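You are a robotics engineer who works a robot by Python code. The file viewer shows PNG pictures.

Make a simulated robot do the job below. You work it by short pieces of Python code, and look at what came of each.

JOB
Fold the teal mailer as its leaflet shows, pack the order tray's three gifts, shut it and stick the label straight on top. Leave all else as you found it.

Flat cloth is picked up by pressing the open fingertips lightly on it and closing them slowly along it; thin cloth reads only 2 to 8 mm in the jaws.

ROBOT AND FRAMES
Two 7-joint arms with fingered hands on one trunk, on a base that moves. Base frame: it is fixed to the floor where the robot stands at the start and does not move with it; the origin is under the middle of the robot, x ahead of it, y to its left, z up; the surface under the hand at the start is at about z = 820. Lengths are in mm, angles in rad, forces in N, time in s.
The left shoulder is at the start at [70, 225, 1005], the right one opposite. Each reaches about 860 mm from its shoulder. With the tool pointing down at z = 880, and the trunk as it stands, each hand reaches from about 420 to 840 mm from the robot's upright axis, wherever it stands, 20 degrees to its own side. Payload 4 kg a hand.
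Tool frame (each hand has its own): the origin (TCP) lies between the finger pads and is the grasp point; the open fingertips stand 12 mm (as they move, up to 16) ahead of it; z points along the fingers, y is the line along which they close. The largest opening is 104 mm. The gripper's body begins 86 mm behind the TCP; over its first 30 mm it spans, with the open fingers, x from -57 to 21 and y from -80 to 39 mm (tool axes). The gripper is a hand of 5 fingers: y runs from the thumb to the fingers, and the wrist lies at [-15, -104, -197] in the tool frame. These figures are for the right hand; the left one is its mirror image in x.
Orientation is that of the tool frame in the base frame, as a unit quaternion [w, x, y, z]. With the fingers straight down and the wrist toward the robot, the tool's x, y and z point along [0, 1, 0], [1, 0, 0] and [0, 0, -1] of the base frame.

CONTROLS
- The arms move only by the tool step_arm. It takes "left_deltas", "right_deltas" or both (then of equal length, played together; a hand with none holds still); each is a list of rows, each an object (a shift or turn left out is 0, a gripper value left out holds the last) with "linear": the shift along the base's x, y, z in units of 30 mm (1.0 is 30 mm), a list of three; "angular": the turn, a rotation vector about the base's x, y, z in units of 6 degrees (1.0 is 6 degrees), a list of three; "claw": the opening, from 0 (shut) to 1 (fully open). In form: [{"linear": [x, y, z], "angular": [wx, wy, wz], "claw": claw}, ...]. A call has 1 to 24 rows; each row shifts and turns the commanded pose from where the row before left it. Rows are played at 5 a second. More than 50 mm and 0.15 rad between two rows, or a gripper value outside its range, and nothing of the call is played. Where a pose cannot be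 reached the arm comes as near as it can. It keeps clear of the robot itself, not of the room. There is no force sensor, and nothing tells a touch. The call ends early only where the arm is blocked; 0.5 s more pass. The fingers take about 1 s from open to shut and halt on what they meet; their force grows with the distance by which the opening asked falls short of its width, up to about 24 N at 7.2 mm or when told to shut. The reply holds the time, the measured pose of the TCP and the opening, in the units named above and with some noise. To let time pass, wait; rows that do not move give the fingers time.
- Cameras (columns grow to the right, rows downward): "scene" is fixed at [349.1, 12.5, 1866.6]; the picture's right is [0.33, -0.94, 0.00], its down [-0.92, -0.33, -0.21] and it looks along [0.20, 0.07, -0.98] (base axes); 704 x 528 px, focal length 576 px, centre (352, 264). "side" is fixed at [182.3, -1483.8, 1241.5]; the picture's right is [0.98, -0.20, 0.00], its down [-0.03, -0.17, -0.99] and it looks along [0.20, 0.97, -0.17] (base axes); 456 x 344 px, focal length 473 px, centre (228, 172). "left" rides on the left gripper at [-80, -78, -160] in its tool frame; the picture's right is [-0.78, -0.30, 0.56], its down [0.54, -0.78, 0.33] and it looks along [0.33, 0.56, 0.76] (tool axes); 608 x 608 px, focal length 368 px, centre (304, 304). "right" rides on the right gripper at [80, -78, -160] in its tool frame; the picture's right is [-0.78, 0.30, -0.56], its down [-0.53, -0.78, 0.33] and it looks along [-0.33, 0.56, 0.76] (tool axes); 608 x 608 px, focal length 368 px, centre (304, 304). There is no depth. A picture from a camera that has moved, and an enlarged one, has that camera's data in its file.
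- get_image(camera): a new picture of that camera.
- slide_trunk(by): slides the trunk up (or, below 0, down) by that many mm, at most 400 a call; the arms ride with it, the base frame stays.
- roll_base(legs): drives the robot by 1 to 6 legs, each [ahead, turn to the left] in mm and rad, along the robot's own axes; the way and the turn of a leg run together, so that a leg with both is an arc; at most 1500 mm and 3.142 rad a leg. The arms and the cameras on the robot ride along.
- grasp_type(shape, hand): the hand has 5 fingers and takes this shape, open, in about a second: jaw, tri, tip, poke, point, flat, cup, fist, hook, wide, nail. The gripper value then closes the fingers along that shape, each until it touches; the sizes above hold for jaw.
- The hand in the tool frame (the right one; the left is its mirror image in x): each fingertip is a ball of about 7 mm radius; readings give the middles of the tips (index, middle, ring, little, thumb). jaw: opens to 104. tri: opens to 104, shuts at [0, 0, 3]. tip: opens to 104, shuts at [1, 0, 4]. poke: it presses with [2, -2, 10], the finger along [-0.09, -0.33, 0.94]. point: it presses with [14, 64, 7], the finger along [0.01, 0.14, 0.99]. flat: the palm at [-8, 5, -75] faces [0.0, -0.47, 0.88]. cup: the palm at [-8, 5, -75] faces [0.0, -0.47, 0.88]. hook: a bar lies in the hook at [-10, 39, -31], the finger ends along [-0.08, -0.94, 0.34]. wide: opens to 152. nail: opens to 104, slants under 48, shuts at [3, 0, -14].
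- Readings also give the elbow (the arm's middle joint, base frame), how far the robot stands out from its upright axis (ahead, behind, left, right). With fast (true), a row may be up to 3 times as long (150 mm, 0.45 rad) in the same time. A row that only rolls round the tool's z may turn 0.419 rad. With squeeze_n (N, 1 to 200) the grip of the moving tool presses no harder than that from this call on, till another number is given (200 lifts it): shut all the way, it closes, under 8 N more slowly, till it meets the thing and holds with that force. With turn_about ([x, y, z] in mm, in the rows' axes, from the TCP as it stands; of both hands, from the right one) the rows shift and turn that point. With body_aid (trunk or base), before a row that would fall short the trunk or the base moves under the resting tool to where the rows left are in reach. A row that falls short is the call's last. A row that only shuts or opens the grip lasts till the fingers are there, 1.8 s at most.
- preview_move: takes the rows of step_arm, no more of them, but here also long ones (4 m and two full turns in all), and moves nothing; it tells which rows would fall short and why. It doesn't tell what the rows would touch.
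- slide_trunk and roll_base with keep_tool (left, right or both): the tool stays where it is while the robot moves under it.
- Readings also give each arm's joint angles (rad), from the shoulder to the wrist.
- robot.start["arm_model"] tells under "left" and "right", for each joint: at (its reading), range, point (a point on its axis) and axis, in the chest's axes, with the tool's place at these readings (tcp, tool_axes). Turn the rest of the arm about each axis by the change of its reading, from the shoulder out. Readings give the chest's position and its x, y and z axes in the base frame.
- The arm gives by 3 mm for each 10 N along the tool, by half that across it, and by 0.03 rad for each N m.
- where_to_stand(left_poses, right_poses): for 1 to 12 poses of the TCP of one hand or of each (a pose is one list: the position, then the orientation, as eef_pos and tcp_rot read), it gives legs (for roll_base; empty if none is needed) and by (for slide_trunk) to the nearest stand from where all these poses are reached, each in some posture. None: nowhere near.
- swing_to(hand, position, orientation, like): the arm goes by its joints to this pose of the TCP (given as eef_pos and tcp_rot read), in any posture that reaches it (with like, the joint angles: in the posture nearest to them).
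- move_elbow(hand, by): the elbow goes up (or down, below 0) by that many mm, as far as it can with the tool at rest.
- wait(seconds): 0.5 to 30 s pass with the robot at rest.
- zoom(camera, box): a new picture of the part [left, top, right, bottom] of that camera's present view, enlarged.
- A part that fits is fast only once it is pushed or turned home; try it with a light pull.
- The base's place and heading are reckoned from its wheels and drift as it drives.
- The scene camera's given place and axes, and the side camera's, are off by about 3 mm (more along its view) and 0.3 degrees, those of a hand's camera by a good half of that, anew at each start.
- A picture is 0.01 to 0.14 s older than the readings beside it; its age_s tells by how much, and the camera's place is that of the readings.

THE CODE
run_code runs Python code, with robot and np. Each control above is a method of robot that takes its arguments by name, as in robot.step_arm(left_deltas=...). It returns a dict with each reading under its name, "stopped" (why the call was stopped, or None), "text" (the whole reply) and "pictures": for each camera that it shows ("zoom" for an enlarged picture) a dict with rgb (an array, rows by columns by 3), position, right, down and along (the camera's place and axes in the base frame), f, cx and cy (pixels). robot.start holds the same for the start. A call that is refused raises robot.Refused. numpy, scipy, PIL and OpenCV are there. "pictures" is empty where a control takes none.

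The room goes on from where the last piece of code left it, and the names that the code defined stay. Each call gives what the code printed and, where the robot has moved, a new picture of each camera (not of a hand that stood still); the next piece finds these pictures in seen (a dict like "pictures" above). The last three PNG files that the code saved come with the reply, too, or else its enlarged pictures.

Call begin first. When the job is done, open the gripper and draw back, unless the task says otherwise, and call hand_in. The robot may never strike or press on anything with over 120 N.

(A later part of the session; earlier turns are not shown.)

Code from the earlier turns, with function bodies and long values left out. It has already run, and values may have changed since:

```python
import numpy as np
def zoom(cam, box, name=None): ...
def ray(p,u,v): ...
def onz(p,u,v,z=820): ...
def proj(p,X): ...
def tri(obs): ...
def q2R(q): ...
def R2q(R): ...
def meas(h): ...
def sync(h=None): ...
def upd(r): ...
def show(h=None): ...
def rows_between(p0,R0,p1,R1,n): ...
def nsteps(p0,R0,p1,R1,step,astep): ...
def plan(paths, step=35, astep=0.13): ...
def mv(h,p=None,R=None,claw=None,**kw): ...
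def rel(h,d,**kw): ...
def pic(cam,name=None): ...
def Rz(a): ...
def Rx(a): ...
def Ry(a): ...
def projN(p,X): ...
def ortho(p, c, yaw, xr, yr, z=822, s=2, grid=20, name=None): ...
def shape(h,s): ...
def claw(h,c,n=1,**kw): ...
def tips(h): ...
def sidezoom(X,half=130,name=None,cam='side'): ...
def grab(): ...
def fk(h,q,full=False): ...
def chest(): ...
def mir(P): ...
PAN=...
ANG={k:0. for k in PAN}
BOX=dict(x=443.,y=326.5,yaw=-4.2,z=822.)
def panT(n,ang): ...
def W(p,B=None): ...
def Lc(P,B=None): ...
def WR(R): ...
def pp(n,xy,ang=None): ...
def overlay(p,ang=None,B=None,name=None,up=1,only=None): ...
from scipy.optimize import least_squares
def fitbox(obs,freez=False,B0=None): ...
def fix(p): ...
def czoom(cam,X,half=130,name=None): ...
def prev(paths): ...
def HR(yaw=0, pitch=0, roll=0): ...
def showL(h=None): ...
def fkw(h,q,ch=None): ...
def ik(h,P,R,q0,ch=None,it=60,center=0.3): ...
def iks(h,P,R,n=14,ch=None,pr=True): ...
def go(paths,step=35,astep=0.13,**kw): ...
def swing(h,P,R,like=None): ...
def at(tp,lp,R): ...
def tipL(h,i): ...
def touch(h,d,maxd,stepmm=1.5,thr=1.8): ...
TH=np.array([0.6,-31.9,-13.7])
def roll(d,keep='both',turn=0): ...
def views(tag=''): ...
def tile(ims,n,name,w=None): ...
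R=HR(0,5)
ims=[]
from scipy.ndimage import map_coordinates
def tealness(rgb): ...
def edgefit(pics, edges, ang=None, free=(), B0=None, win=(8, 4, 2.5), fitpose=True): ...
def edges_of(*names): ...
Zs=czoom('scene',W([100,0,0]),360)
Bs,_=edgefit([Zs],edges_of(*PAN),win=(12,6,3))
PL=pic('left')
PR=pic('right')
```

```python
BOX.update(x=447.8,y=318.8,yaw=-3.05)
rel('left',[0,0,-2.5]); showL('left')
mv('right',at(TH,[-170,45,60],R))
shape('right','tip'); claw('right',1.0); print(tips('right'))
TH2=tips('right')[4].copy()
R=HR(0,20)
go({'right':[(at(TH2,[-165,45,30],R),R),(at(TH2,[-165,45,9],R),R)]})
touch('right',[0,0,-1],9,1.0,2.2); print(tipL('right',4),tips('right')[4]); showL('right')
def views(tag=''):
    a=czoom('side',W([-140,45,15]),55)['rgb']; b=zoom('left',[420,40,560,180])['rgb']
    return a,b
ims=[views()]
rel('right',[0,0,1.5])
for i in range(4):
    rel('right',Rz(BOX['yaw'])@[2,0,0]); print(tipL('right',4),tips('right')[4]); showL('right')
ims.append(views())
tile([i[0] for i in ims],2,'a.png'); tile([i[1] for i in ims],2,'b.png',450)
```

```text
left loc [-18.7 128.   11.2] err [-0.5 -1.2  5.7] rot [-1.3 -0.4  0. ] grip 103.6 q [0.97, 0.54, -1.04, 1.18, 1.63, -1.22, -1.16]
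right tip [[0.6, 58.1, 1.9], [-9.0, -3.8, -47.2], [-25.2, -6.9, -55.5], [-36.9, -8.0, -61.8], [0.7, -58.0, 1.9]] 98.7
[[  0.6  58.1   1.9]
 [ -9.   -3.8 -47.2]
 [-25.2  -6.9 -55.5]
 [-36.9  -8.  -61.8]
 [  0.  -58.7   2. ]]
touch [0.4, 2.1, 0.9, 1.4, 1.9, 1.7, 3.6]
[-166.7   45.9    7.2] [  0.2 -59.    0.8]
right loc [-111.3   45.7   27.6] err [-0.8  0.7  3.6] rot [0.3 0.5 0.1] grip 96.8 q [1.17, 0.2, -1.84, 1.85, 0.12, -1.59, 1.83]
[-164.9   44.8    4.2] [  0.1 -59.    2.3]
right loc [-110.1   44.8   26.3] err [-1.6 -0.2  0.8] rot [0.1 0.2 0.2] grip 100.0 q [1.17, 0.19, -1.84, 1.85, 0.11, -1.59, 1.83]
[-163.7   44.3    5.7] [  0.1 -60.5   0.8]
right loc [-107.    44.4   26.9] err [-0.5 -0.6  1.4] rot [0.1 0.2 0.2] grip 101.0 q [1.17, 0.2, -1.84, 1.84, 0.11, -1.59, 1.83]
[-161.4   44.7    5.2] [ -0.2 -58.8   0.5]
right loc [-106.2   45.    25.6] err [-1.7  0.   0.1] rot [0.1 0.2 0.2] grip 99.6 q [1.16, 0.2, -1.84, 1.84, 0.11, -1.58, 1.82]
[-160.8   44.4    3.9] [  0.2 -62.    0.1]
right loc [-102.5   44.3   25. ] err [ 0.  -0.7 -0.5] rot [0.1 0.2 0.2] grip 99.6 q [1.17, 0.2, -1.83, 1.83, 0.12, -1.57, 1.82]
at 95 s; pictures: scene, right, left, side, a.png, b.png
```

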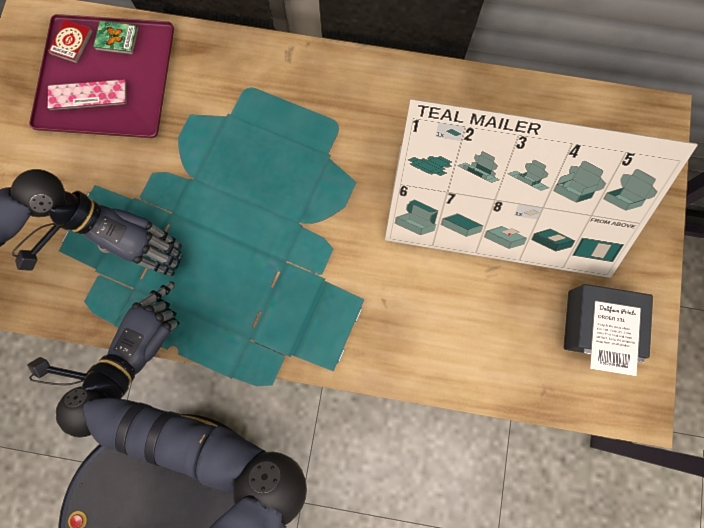

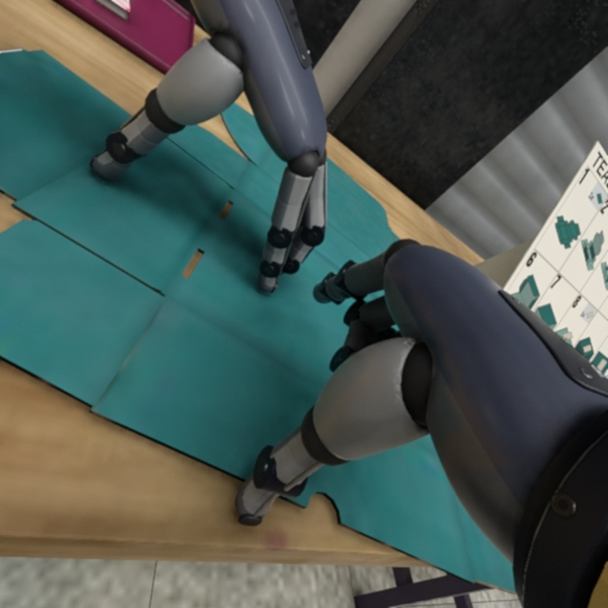

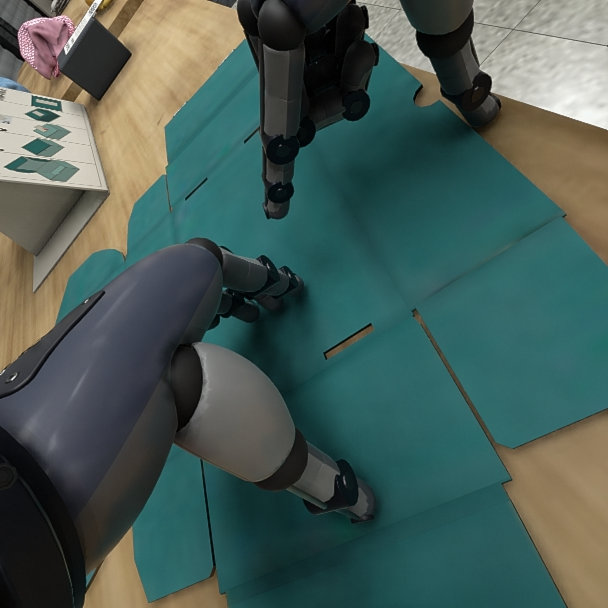

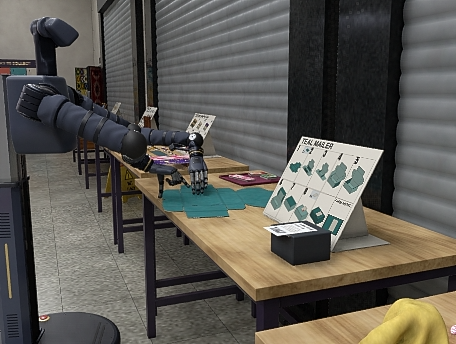

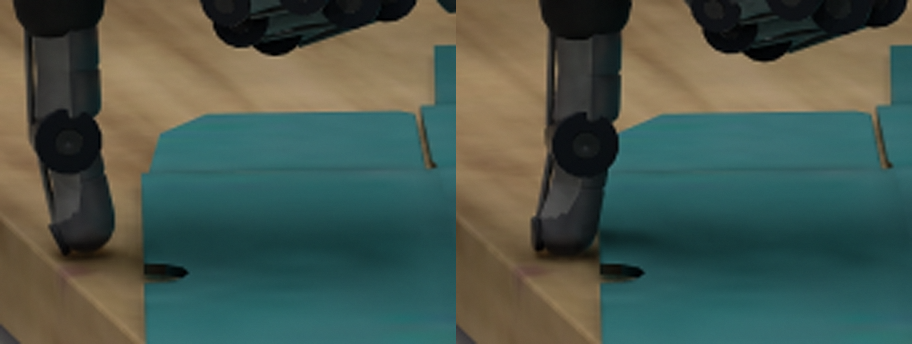

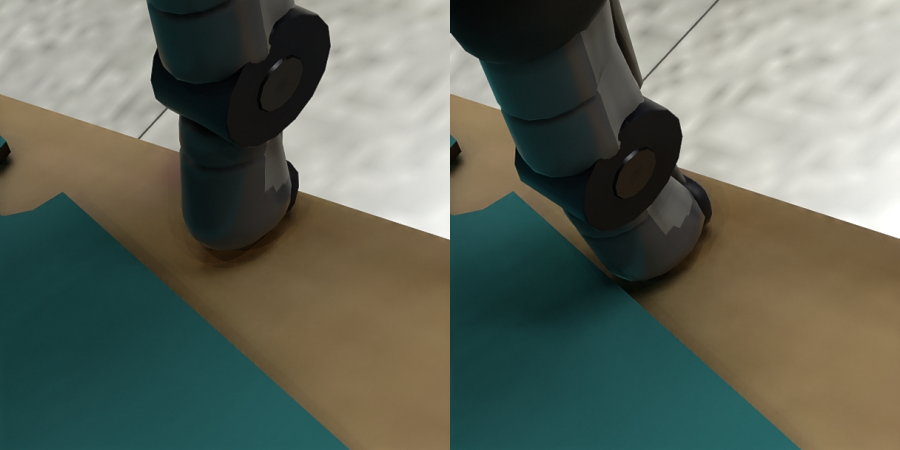

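```python
ims=[]
for d in [(3,0,0.5),(2,0,1),(1.5,0,2.5),(1,0,3),(1,0,4),(1.5,0,5)]:
    rel('right',Rz(BOX['yaw'])@np.array(d,float)); print(tipL('right',4),tips('right')[4]); showL('right'); ims.append(views())
showL('left')
tile([i[0] for i in ims],3,'a.png'); tile([i[1] for i in ims],3,'b.png',450)
```

```text
[-161.4   44.8    6.9] [ -0.7 -62.8  -2.3]
right loc [-101.6   45.7   26. ] err [-2.   0.7  0. ] rot [0.1 0.2 0.2] grip 99.6 q [1.17, 0.2, -1.83, 1.83, 0.12, -1.57, 1.82]
[-159.    44.5    6.1] [ -0.2 -64.5  -1.1]
right loc [-97.9  44.9  26.9] err [-0.4 -0.1 -0.1] rot [0.1 0.2 0.2] grip 101.8 q [1.18, 0.19, -1.84, 1.81, 0.12, -1.55, 1.83]
[-154.4   43.1    9.6] [  0.  -62.6  -1.2]
right loc [-95.1  43.2  29.7] err [ 0.9 -1.8  0.2] rot [0.1 0.2 0.1] grip 100.6 q [1.18, 0.2, -1.84, 1.82, 0.13, -1.55, 1.82]
[-148.9   44.5   10.7] [ -0.1 -58.7   1.3]
right loc [-94.1  44.7  31.8] err [ 0.9 -0.3 -0.7] rot [0.1 0.2 0.1] grip 100.1 q [1.19, 0.2, -1.83, 1.82, 0.13, -1.55, 1.82]
[-148.    43.9   14.7] [ -0.1 -58.7   1.3]
right loc [-93.2  44.1  35.8] err [ 0.8 -0.9 -0.7] rot [0.1 0.2 0.1] grip 100.0 q [1.19, 0.2, -1.83, 1.82, 0.14, -1.56, 1.81]
[-147.2   45.1   20.5] [ -0.1 -58.7   1.3]
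right loc [-92.4  45.2  41.6] err [0.1 0.2 0.1] rot [0.1 0.2 0.1] grip 100.0 q [1.2, 0.2, -1.82, 1.83, 0.15, -1.56, 1.8]
left loc [-18.2 128.1  11.5] err [-0.  -1.1  6. ] rot [-1.2 -0.3  0. ] grip 98.8 q [0.97, 0.54, -1.04, 1.18, 1.63, -1.22, -1.16]
at 99 s; pictures: scene, right, side, a.png, b.png
```

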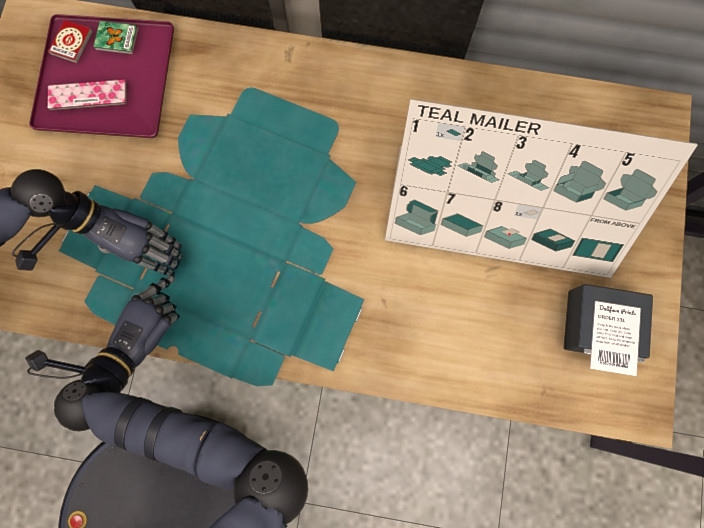

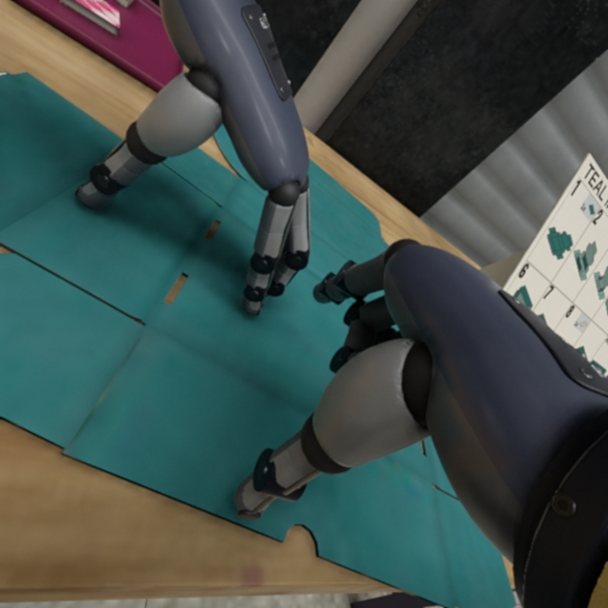

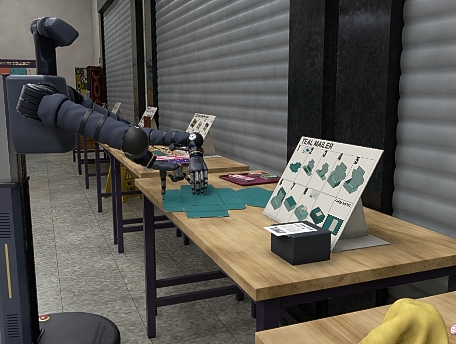

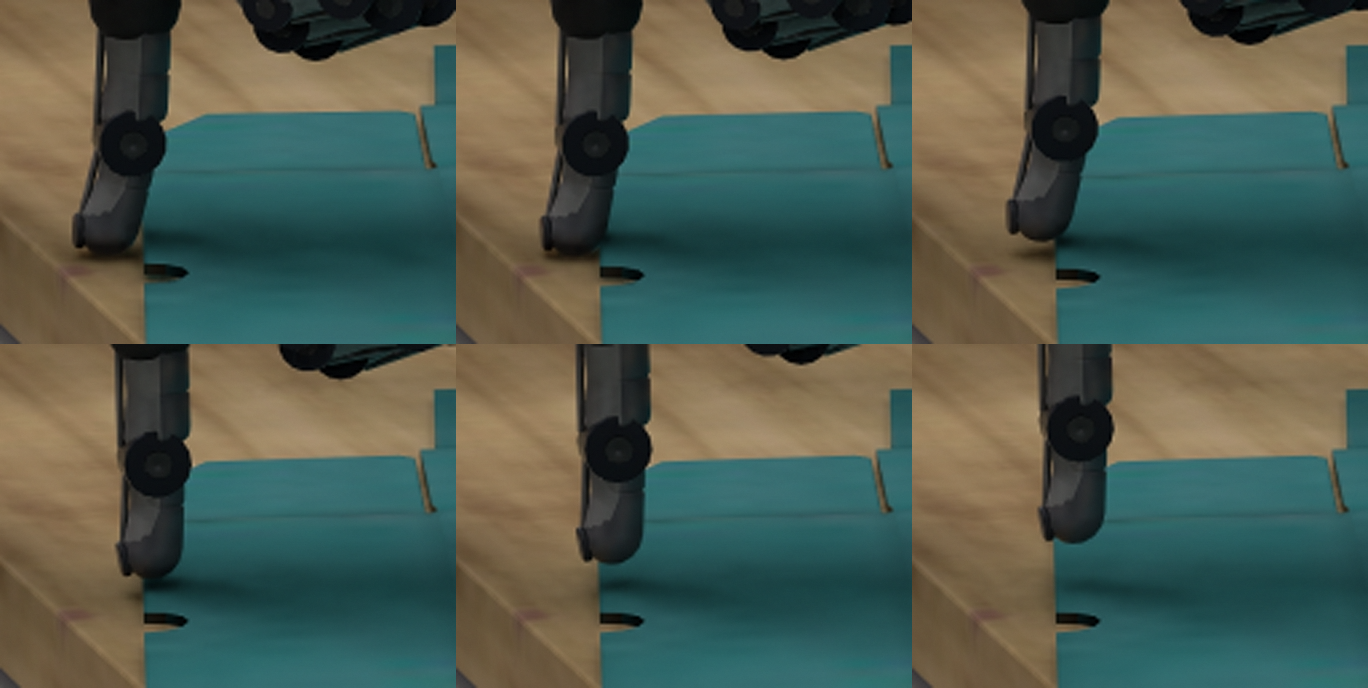

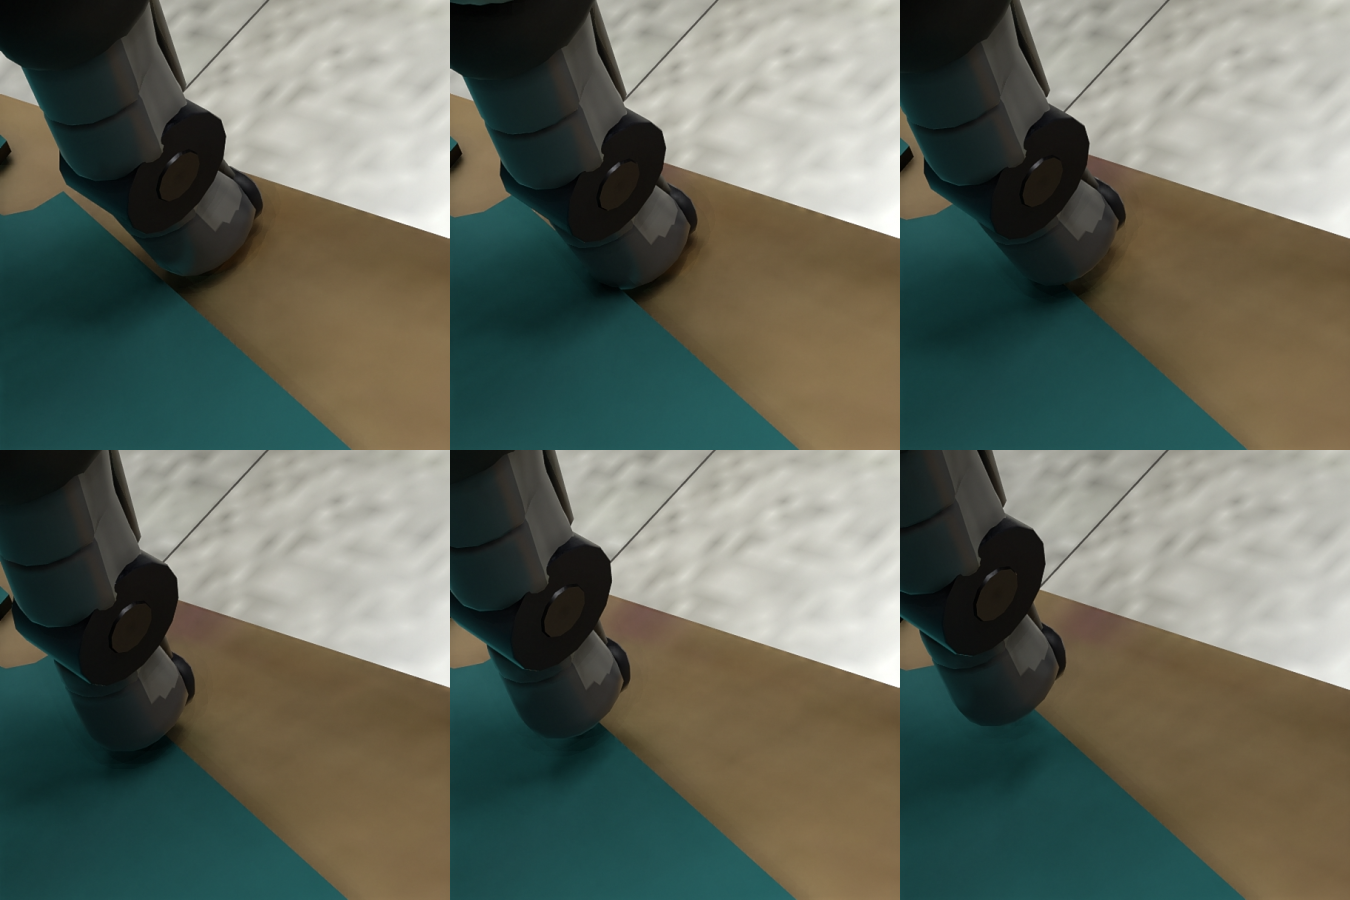

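```python
rel('right',Rz(BOX['yaw'])@[-20,-100,50])
shape('right','nail'); claw('right',0.44); print(tips('right'))
rel('left',[0,0,2.5])
rel('left',Rz(BOX['yaw'])@[-45,0,0],step=6); showL('left')
rel('left',[0,0,-1.5])
def refit(dx=0,dy=0,dyaw=0,names=None,free=(),hands=('left','right'),win=(12,6,3)):
    global ANG
    B0=dict(BOX); d=Rz(BOX['yaw'])@[dx,dy,0]; B0['x']+=d[0];B0['y']+=d[1];B0['yaw']+=dyaw
    E=edges_of(*(names or PAN))
    Zs=czoom('scene',W([100,0,0],B0),360); Bs,A=edgefit([Zs],E,B0=B0,win=win,free=free)
    ps=[pic(h) for h in hands]
    if ps: Bb,A=edgefit(ps,E,ang=A,B0=Bs,win=(5,3),free=free)
    else: Bb=Bs
    return Bs,Bb,A,Zs,ps
Bs,Bb,A,Zs,ps=refit(-45); BOX.update(Bb)
overlay(Zs,name='a.png');
```

```text
right nail [[0.6, 58.1, 1.9], [-9.0, -3.8, -47.2], [-25.2, -6.9, -55.5], [-36.9, -8.0, -61.8], [-0.1, -58.7, 1.3]] 99.9
[[  1.   29.  -13.4]
 [ -9.   -3.8 -47.2]
 [-24.3  -6.8 -56. ]
 [-35.1  -7.7 -62.9]
 [  1.1 -30.9 -14.5]]
left loc [-61.9 130.   10. ] err [1.3 0.8 2. ] rot [-0.6 -0.2  0.3] grip 99.8 q [0.89, 0.65, -1.04, 1.42, 1.59, -1.18, -1.03]
n 54 rms 1.32 {'x': 410.83, 'y': 323.0, 'yaw': -3.62, 'z': 822.0} {}
n 63 rms 1.11 {'x': 410.48, 'y': 323.45, 'yaw': -3.46, 'z': 822.0} {}
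at 107 s; pictures: scene, right, left, side, a.png
```

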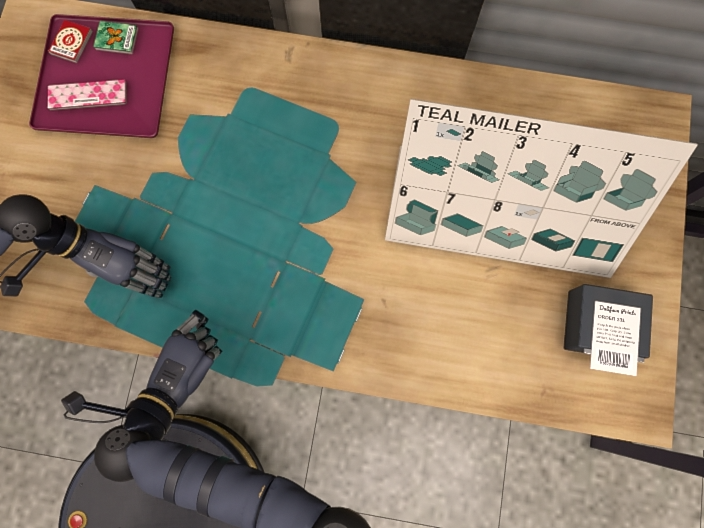

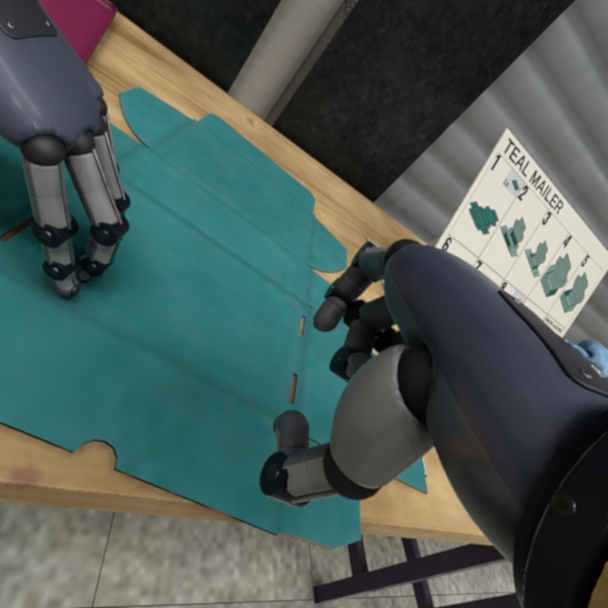

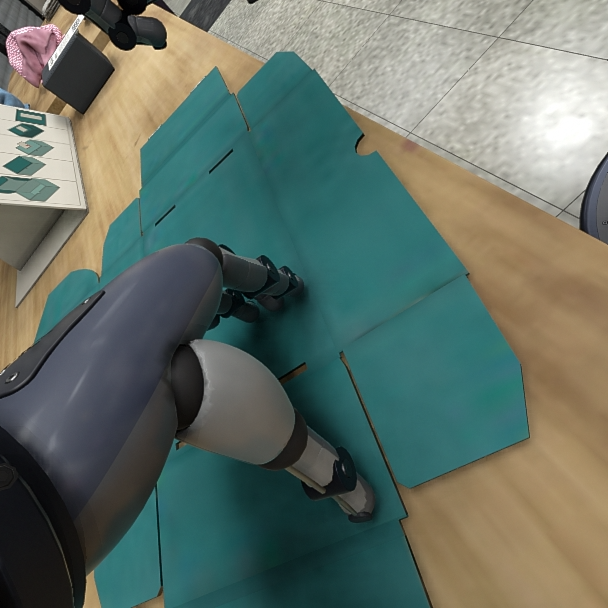

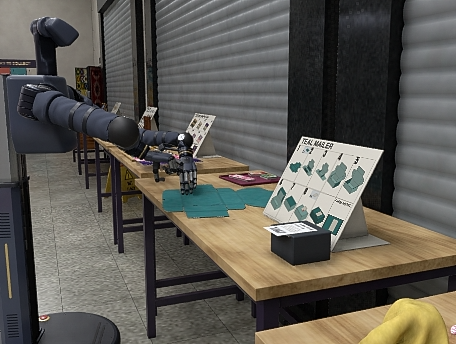

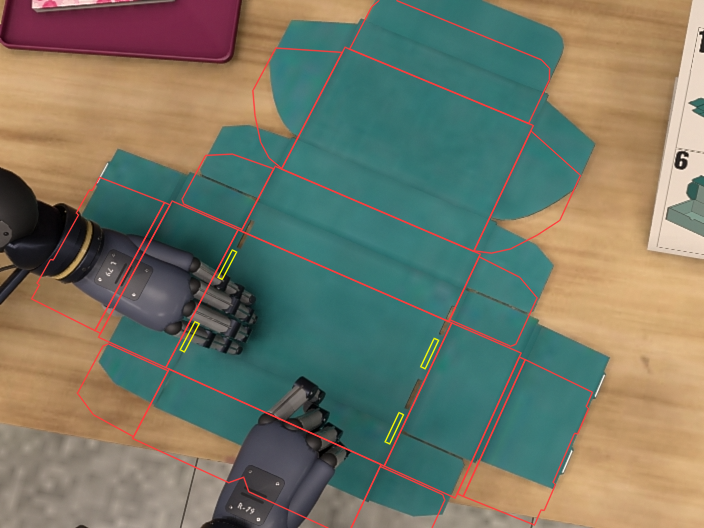

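```python
BOX.update(x=447.8,y=318.8,yaw=-3.05)
rel('left',[0,0,15]); mv('left',W([0,130,22]),HR(-90)); mv('left',W([0,130,7]),step=6); showL('left')
Bs,Bb,A,Zs,ps=refit(); BOX.update(Bb)
ortho(ps[0],(BOX['x'],BOX['y']),BOX['yaw'],(-200,-60),(-220,100),z=819,s=3,grid=10,name='a.png')
ortho(ps[1],(BOX['x'],BOX['y']),BOX['yaw'],(-200,-60),(-220,100),z=819,s=3,grid=10,name='b.png');
```

```text
left loc [  1.2 128.6  11.3] err [ 1.2 -1.4  4.3] rot [-0.6 -0.2 -0.3] grip 99.4 q [1.01, 0.49, -1.04, 1.07, 1.64, -1.24, -1.21]
n 248 rms 0.35 {'x': 447.17, 'y': 318.74, 'yaw': -3.1, 'z': 822.0} {}
n 273 rms 0.86 {'x': 449.3, 'y': 321.21, 'yaw': -3.19, 'z': 822.0} {}
at 109 s; pictures: scene, left, side, a.png, b.png
```

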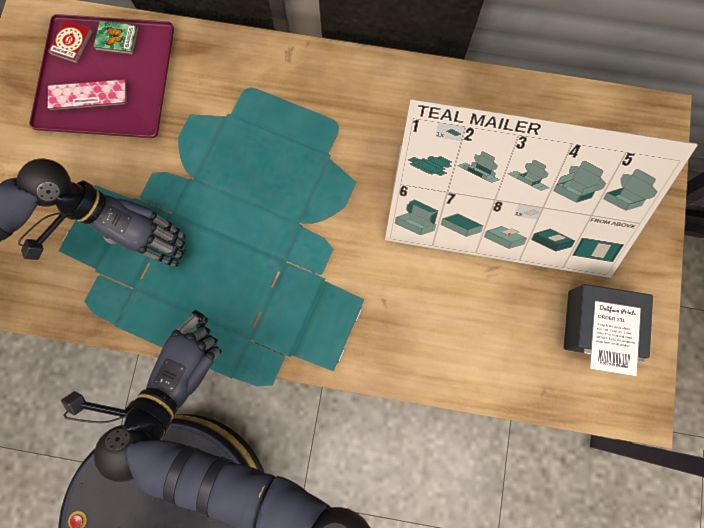

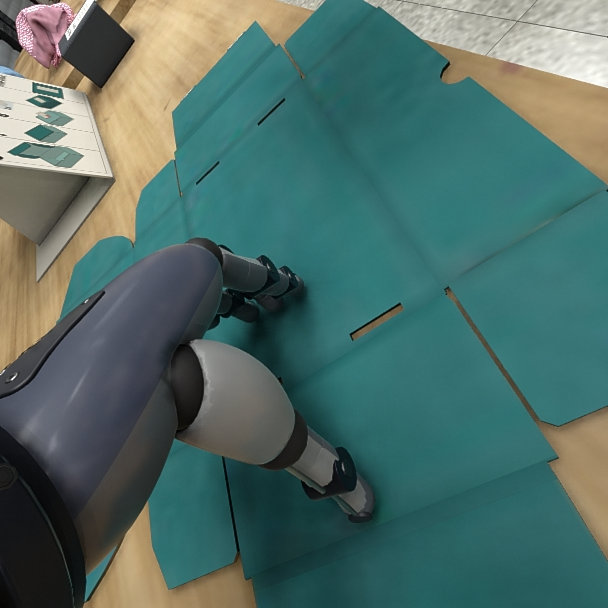

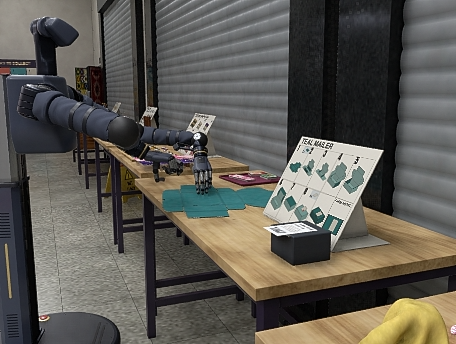

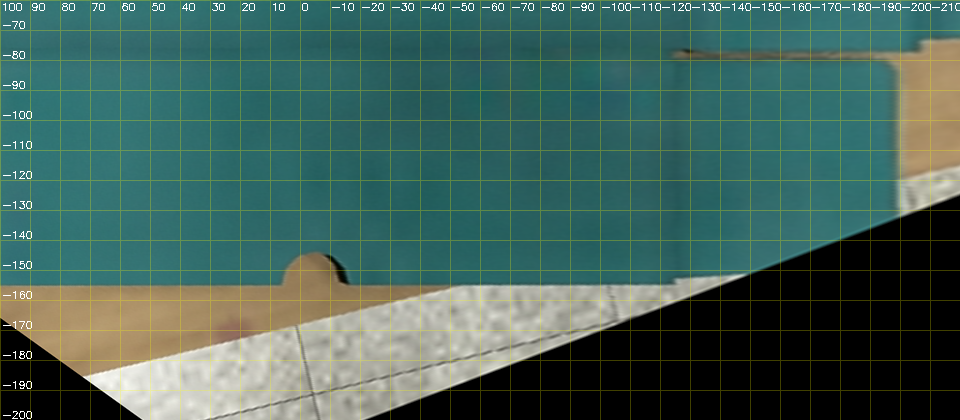

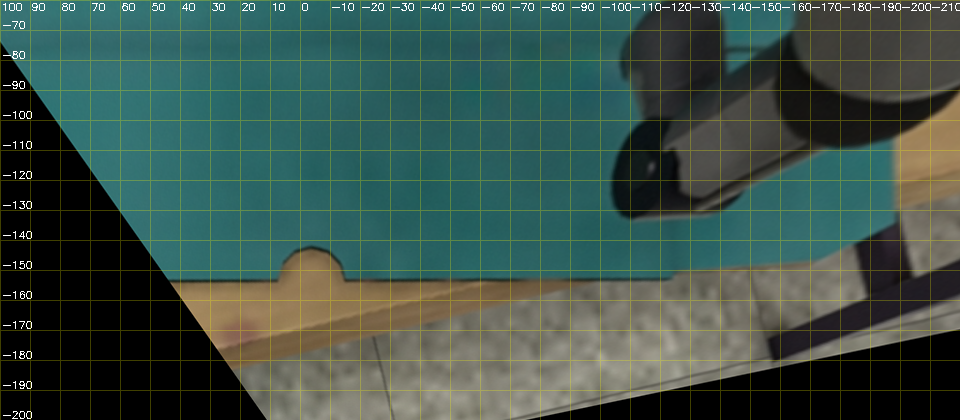

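```python
BOX.update(x=448.3,y=319.2,yaw=-3.1)
TH=np.array([1.,-31,-14.])
R=HR(0,28)
def fpt(th,r=65,y=-108,off=9):
    t=np.radians(th); return [-78-r*np.cos(t)-off*np.sin(t),y,r*np.sin(t)-off*np.cos(t)]
path=[(at(TH,[-178,-108,40],R),R),(at(TH,[-178,-108,-14],R),R)]
prev({'right':path})
ok=go({'right':path},step=25)
if ok:
    mv('right',at(TH,[-152.5,-108,-14],R),step=8); print(tipL('right',4)); showL('right')
    a=czoom('side',W([-120,-108,20]),80)['rgb']
    mv('right',at(TH,[-152.5,-108,3],R),step=5); print(tipL('right',4)); showL('right')
    b=czoom('side',W([-120,-108,20]),80)['rgb']
    go({'right':[(at(TH,fpt(t),R),R) for t in (20,30,38,45)]},step=8); print(tipL('right',4),tips('right')[4]); showL('right')
    c=czoom('side',W([-120,-108,20]),80)['rgb']
    tile([a,b,c],3,'a.png')
```

```text
every row is in reach
right fingertips at the last pose, as now bent (base frame): [[318.0, 218.0, 837.0], [272.0, 210.0, 850.0], [265.0, 194.0, 856.0], [260.0, 184.0, 861.0], [264.0, 220.0, 809.0]]
[-153.9 -108.7  -12.3]
right loc [-118.8 -109.6  -11.3] err [-0.3 -0.6  0.5] rot [-0.3 -0.1  0.1] grip 45.6 q [1.12, 0.62, -2.04, 2.03, -0.29, -1.46, 1.98]
[-152.2 -108.5    2.2]
right loc [-118.7 -109.1    4.3] err [-0.1 -0.1 -0.9] rot [-0.3 -0.2  0.1] grip 46.1 q [1.13, 0.63, -2.03, 2.07, -0.27, -1.47, 1.95]
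[-130.7 -107.6   38. ] [  0.7 -30.5 -14. ]
right loc [ -97.2 -108.1   40.1] err [-0.8  0.9 -1.7] rot [-0.3 -0.2  0.3] grip 44.5 q [1.22, 0.65, -1.98, 2.11, -0.17, -1.45, 1.9]
at 115 s; pictures: scene, right, left, side, a.png
```

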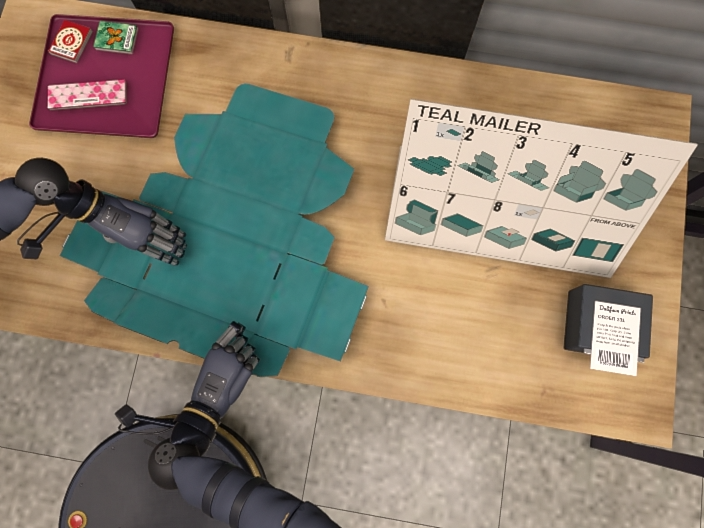

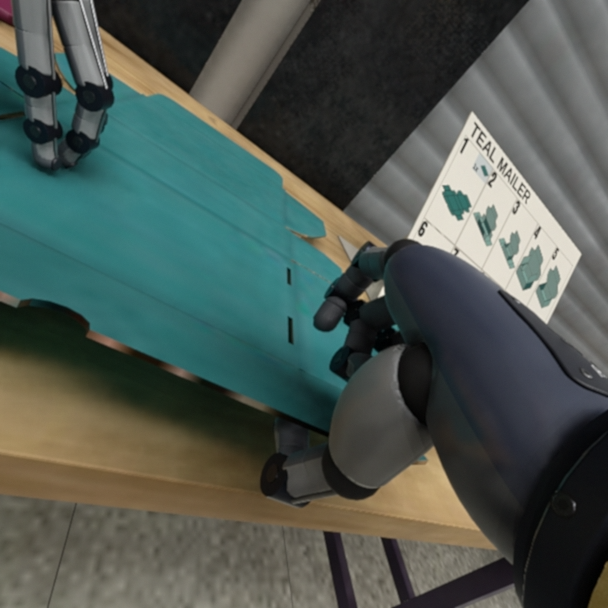

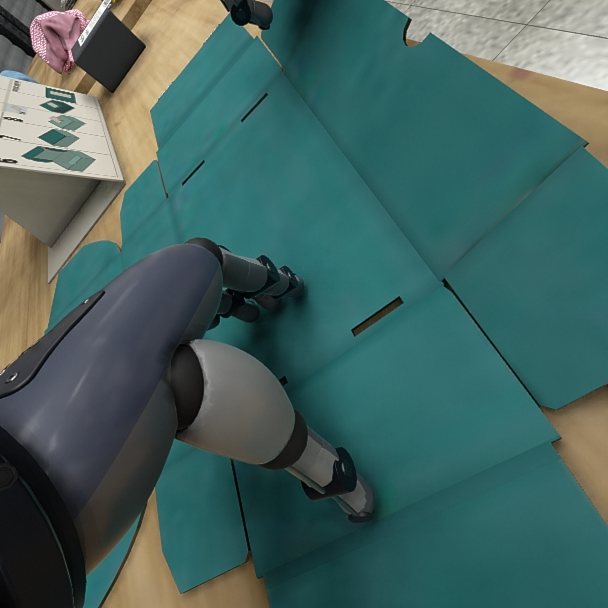

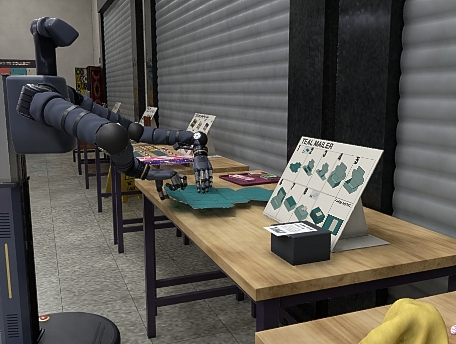

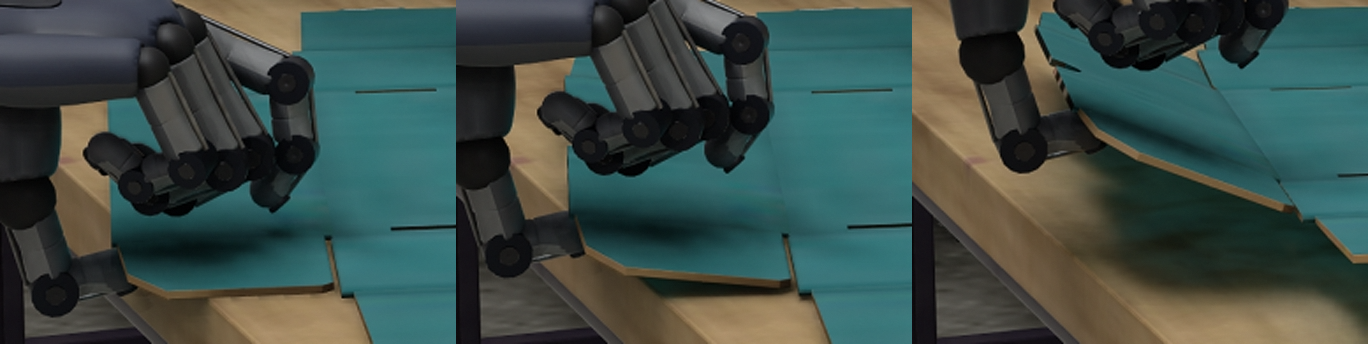

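```python
go({'right':[(at(TH,fpt(30,70),R),R),(at(TH,[-147,-108,8],R),R)]},step=8); print(tipL('right',4)); showL()
czoom('side',W([-80,-108,20]),120,'a.png')
ANG['front']=15
Bs,Bb,A,Zs,ps=refit(6,5,3,free=('front',),hands=('left',))
overlay(Zs,A,Bs,name='b.png');
```

```text
[-144.1 -108.6    9.2]
left loc [  0.  127.3  13.3] err [ 0.6 -2.3  6.3] rot [-1.  -0.3  0.1] grip 99.8 q [1.0, 0.49, -1.04, 1.07, 1.64, -1.24, -1.21]
right loc [-111.1 -109.1   10.9] err [ 2.  -0.1  0.7] rot [-0.2 -0.2 -0. ] grip 45.4 q [1.16, 0.63, -2.02, 2.08, -0.25, -1.46, 1.94]
n 261 rms 0.35 {'x': 449.22, 'y': 317.39, 'yaw': -2.06, 'z': 822.0} {'front': np.float64(14.5)}
n 159 rms 0.56 {'x': 451.67, 'y': 319.14, 'yaw': -2.23, 'z': 822.0} {'front': np.float64(18.1)}
at 117 s; pictures: scene, right, left, side, a.png, b.png
```

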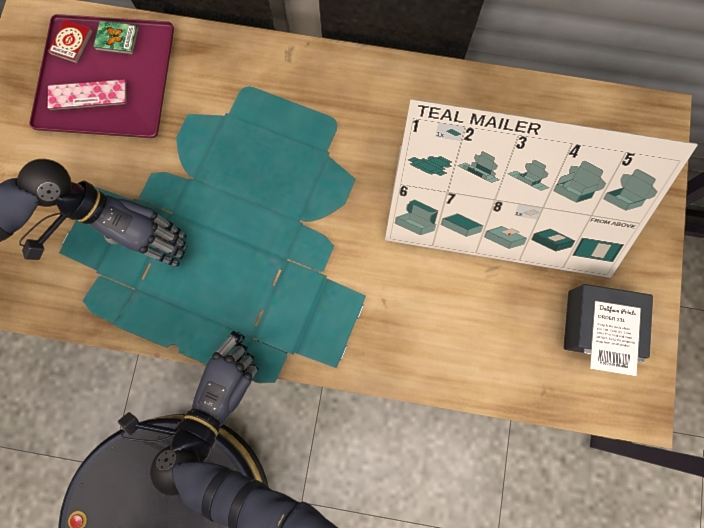

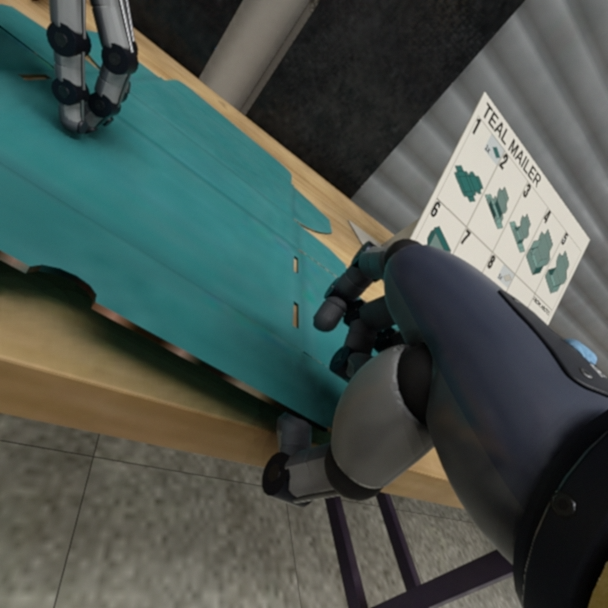

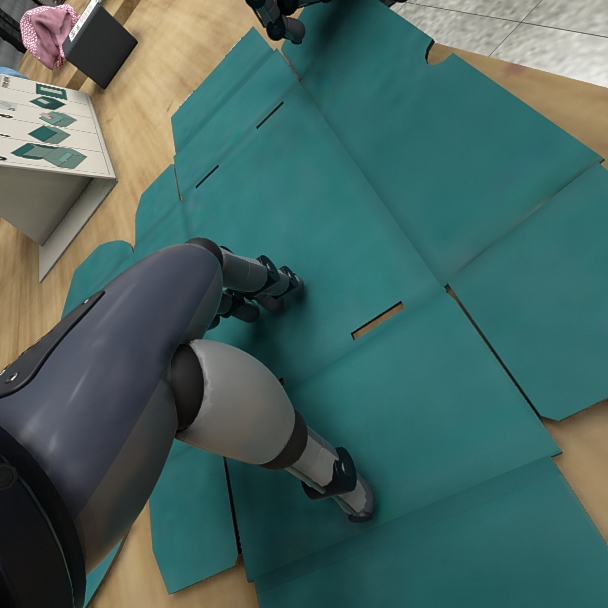

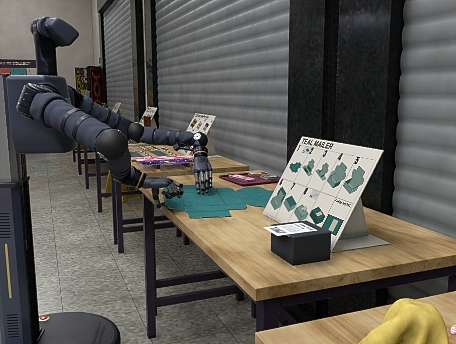

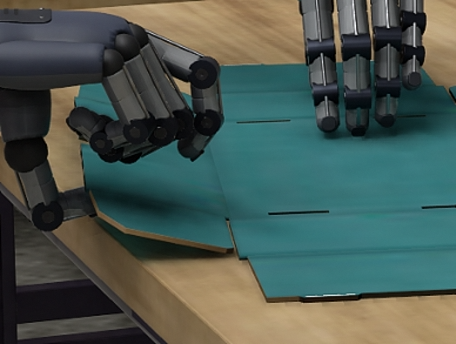

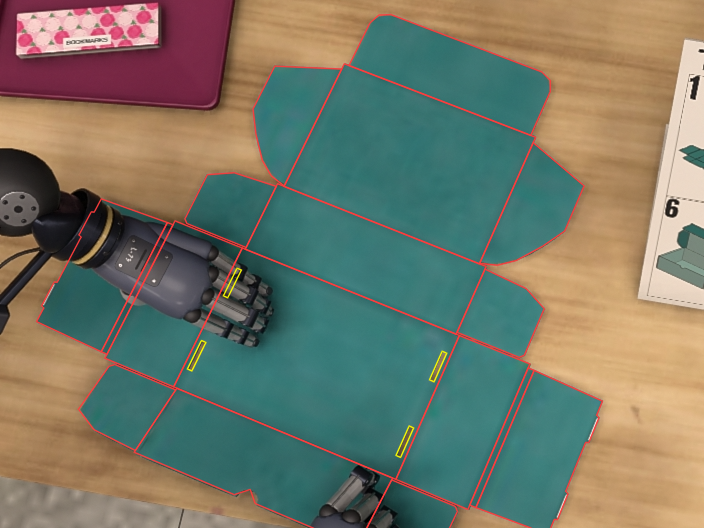

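```python
BOX.update(x=450.3,y=318.,yaw=-2.1)
rel('left',[0,0,22]); 
prev({'left':[(W([-30,15,30]),HR(-90)),(W([-30,15,6]),HR(-90))]})
mv('left',W([-30,15,30]),HR(-90)); mv('left',W([-30,15,6]),step=6); showL('left'); print(tips('left'))
R=HR(0,28)
ims=[]
for seq in [(20,30,40,50),(60,70,80,90)]:
    go({'right':[(at(TH,fpt(t),R),R) for t in seq]},step=7); print(tipL('right',4),tips('right')[4]); showL()
    ims.append(czoom('side',W([-80,-108,30]),120)['rgb'])
tile(ims,2,'a.png')
```

```text
every row is in reach
left fingertips at the last pose, as now bent (base frame): [[412.0, 277.0, 824.0], [428.0, 278.0, 822.0], [446.0, 273.0, 827.0], [461.0, 276.0, 846.0], [423.0, 393.0, 826.0]]
left loc [-30.4  15.6  10.7] err [-0.4  0.6  4.7] rot [-1.  -0.2  0. ] grip 98.9 q [1.0, 0.34, -1.11, 1.18, 1.5, -1.13, -0.94]
[[ -6.4  58.1   3.3]
 [ 10.1  57.3   2.6]
 [ 27.9  60.1   0.5]
 [ 43.4  57.1 -19.2]
 [  0.8 -59.6   1.3]]
[-128.  -108.2   42.8] [  0.9 -31.6 -14.5]
left loc [-29.8  14.5  10.3] err [ 0.2 -0.5  4.3] rot [-1.4 -0.3  0.3] grip 98.8 q [0.99, 0.35, -1.11, 1.18, 1.5, -1.12, -0.94]
right loc [ -93.3 -109.1   45. ] err [-0.5 -0.1 -1.2] rot [ 0.  -0.3  0. ] grip 46.2 q [1.24, 0.67, -1.98, 2.1, -0.17, -1.4, 1.9]
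[ -87.6 -109.    65.9] [  0.7 -31.  -15.1]
left loc [-29.3  13.8  12. ] err [ 0.7 -1.2  6. ] rot [-1.5 -0.4  0. ] grip 103.7 q [0.99, 0.34, -1.11, 1.18, 1.5, -1.12, -0.94]
right loc [ -53.1 -109.6   67.2] err [-0.1 -0.6  0. ] rot [-0.2 -0.1  0.1] grip 45.8 q [1.31, 0.66, -1.93, 2.03, -0.06, -1.31, 1.85]
at 124 s; pictures: scene, right, left, side, a.png
```

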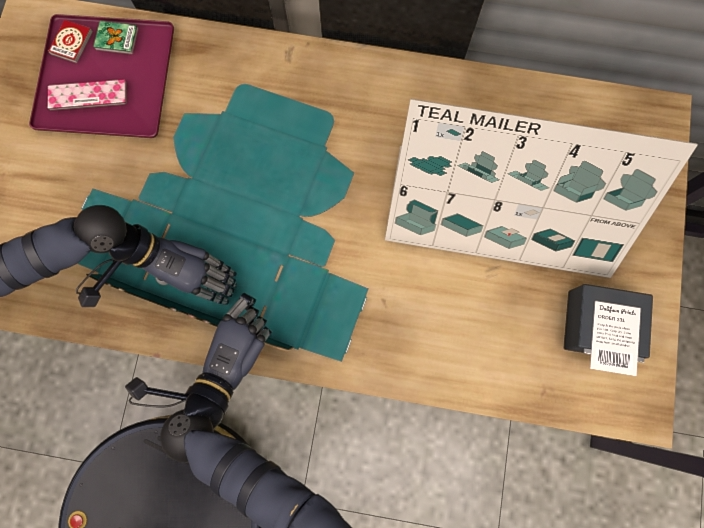

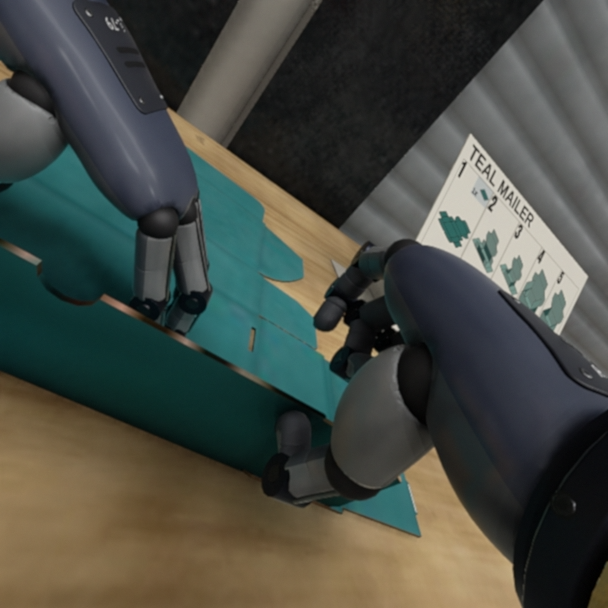

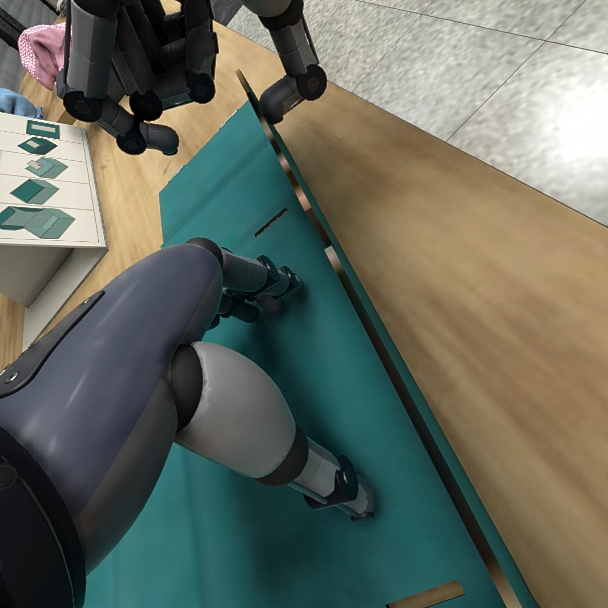

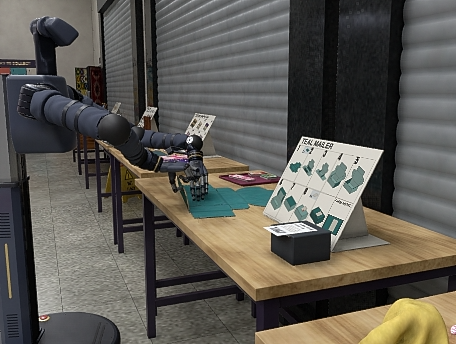

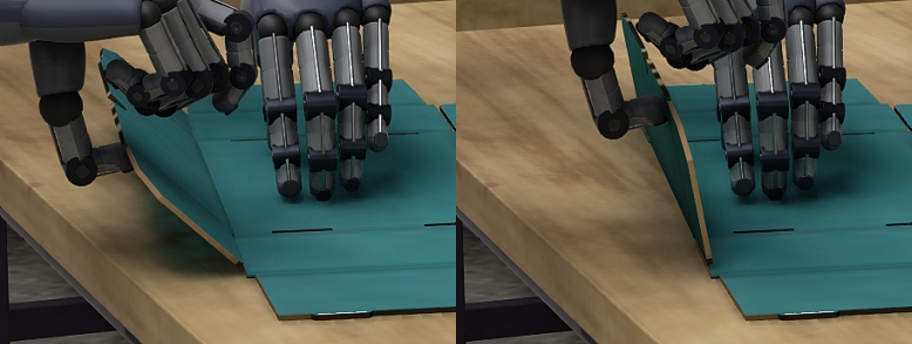

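```python
ANG['front']=80
Bs,Bb,A,Zs,ps=refit(3,0,3,free=('front',),hands=('left',))
go({'right':[(at(TH,[-120,-108,62],R),R),(at(TH,[-165,-108,55],R),R)]},step=12)
robot.wait(seconds=1.5)
a=czoom('side',W([-80,-108,30]),120)
BOX.update(Bs); ANG['front']=55
Bs,Bb,A,Zs,ps=refit(free=('front',),hands=('left',),win=(20,10,4))
overlay(Zs,A,Bs,name='b.png'); overlay(a,A,Bs,name='a.png',up=2);
```

```text
n 264 rms 0.58 {'x': 453.82, 'y': 315.23, 'yaw': -0.1, 'z': 822.0} {'front': np.float64(82.1)}
n 154 rms 0.31 {'x': 456.78, 'y': 319.07, 'yaw': -0.4, 'z': 822.0} {'front': np.float64(82.2)}
n 250 rms 0.45 {'x': 453.83, 'y': 315.26, 'yaw': -0.11, 'z': 822.0} {'front': np.float64(48.0)}
n 94 rms 0.81 {'x': 456.7, 'y': 318.84, 'yaw': -0.06, 'z': 822.0} {'front': np.float64(49.5)}
at 128 s; pictures: scene, right, left, side, b.png, a.png
```

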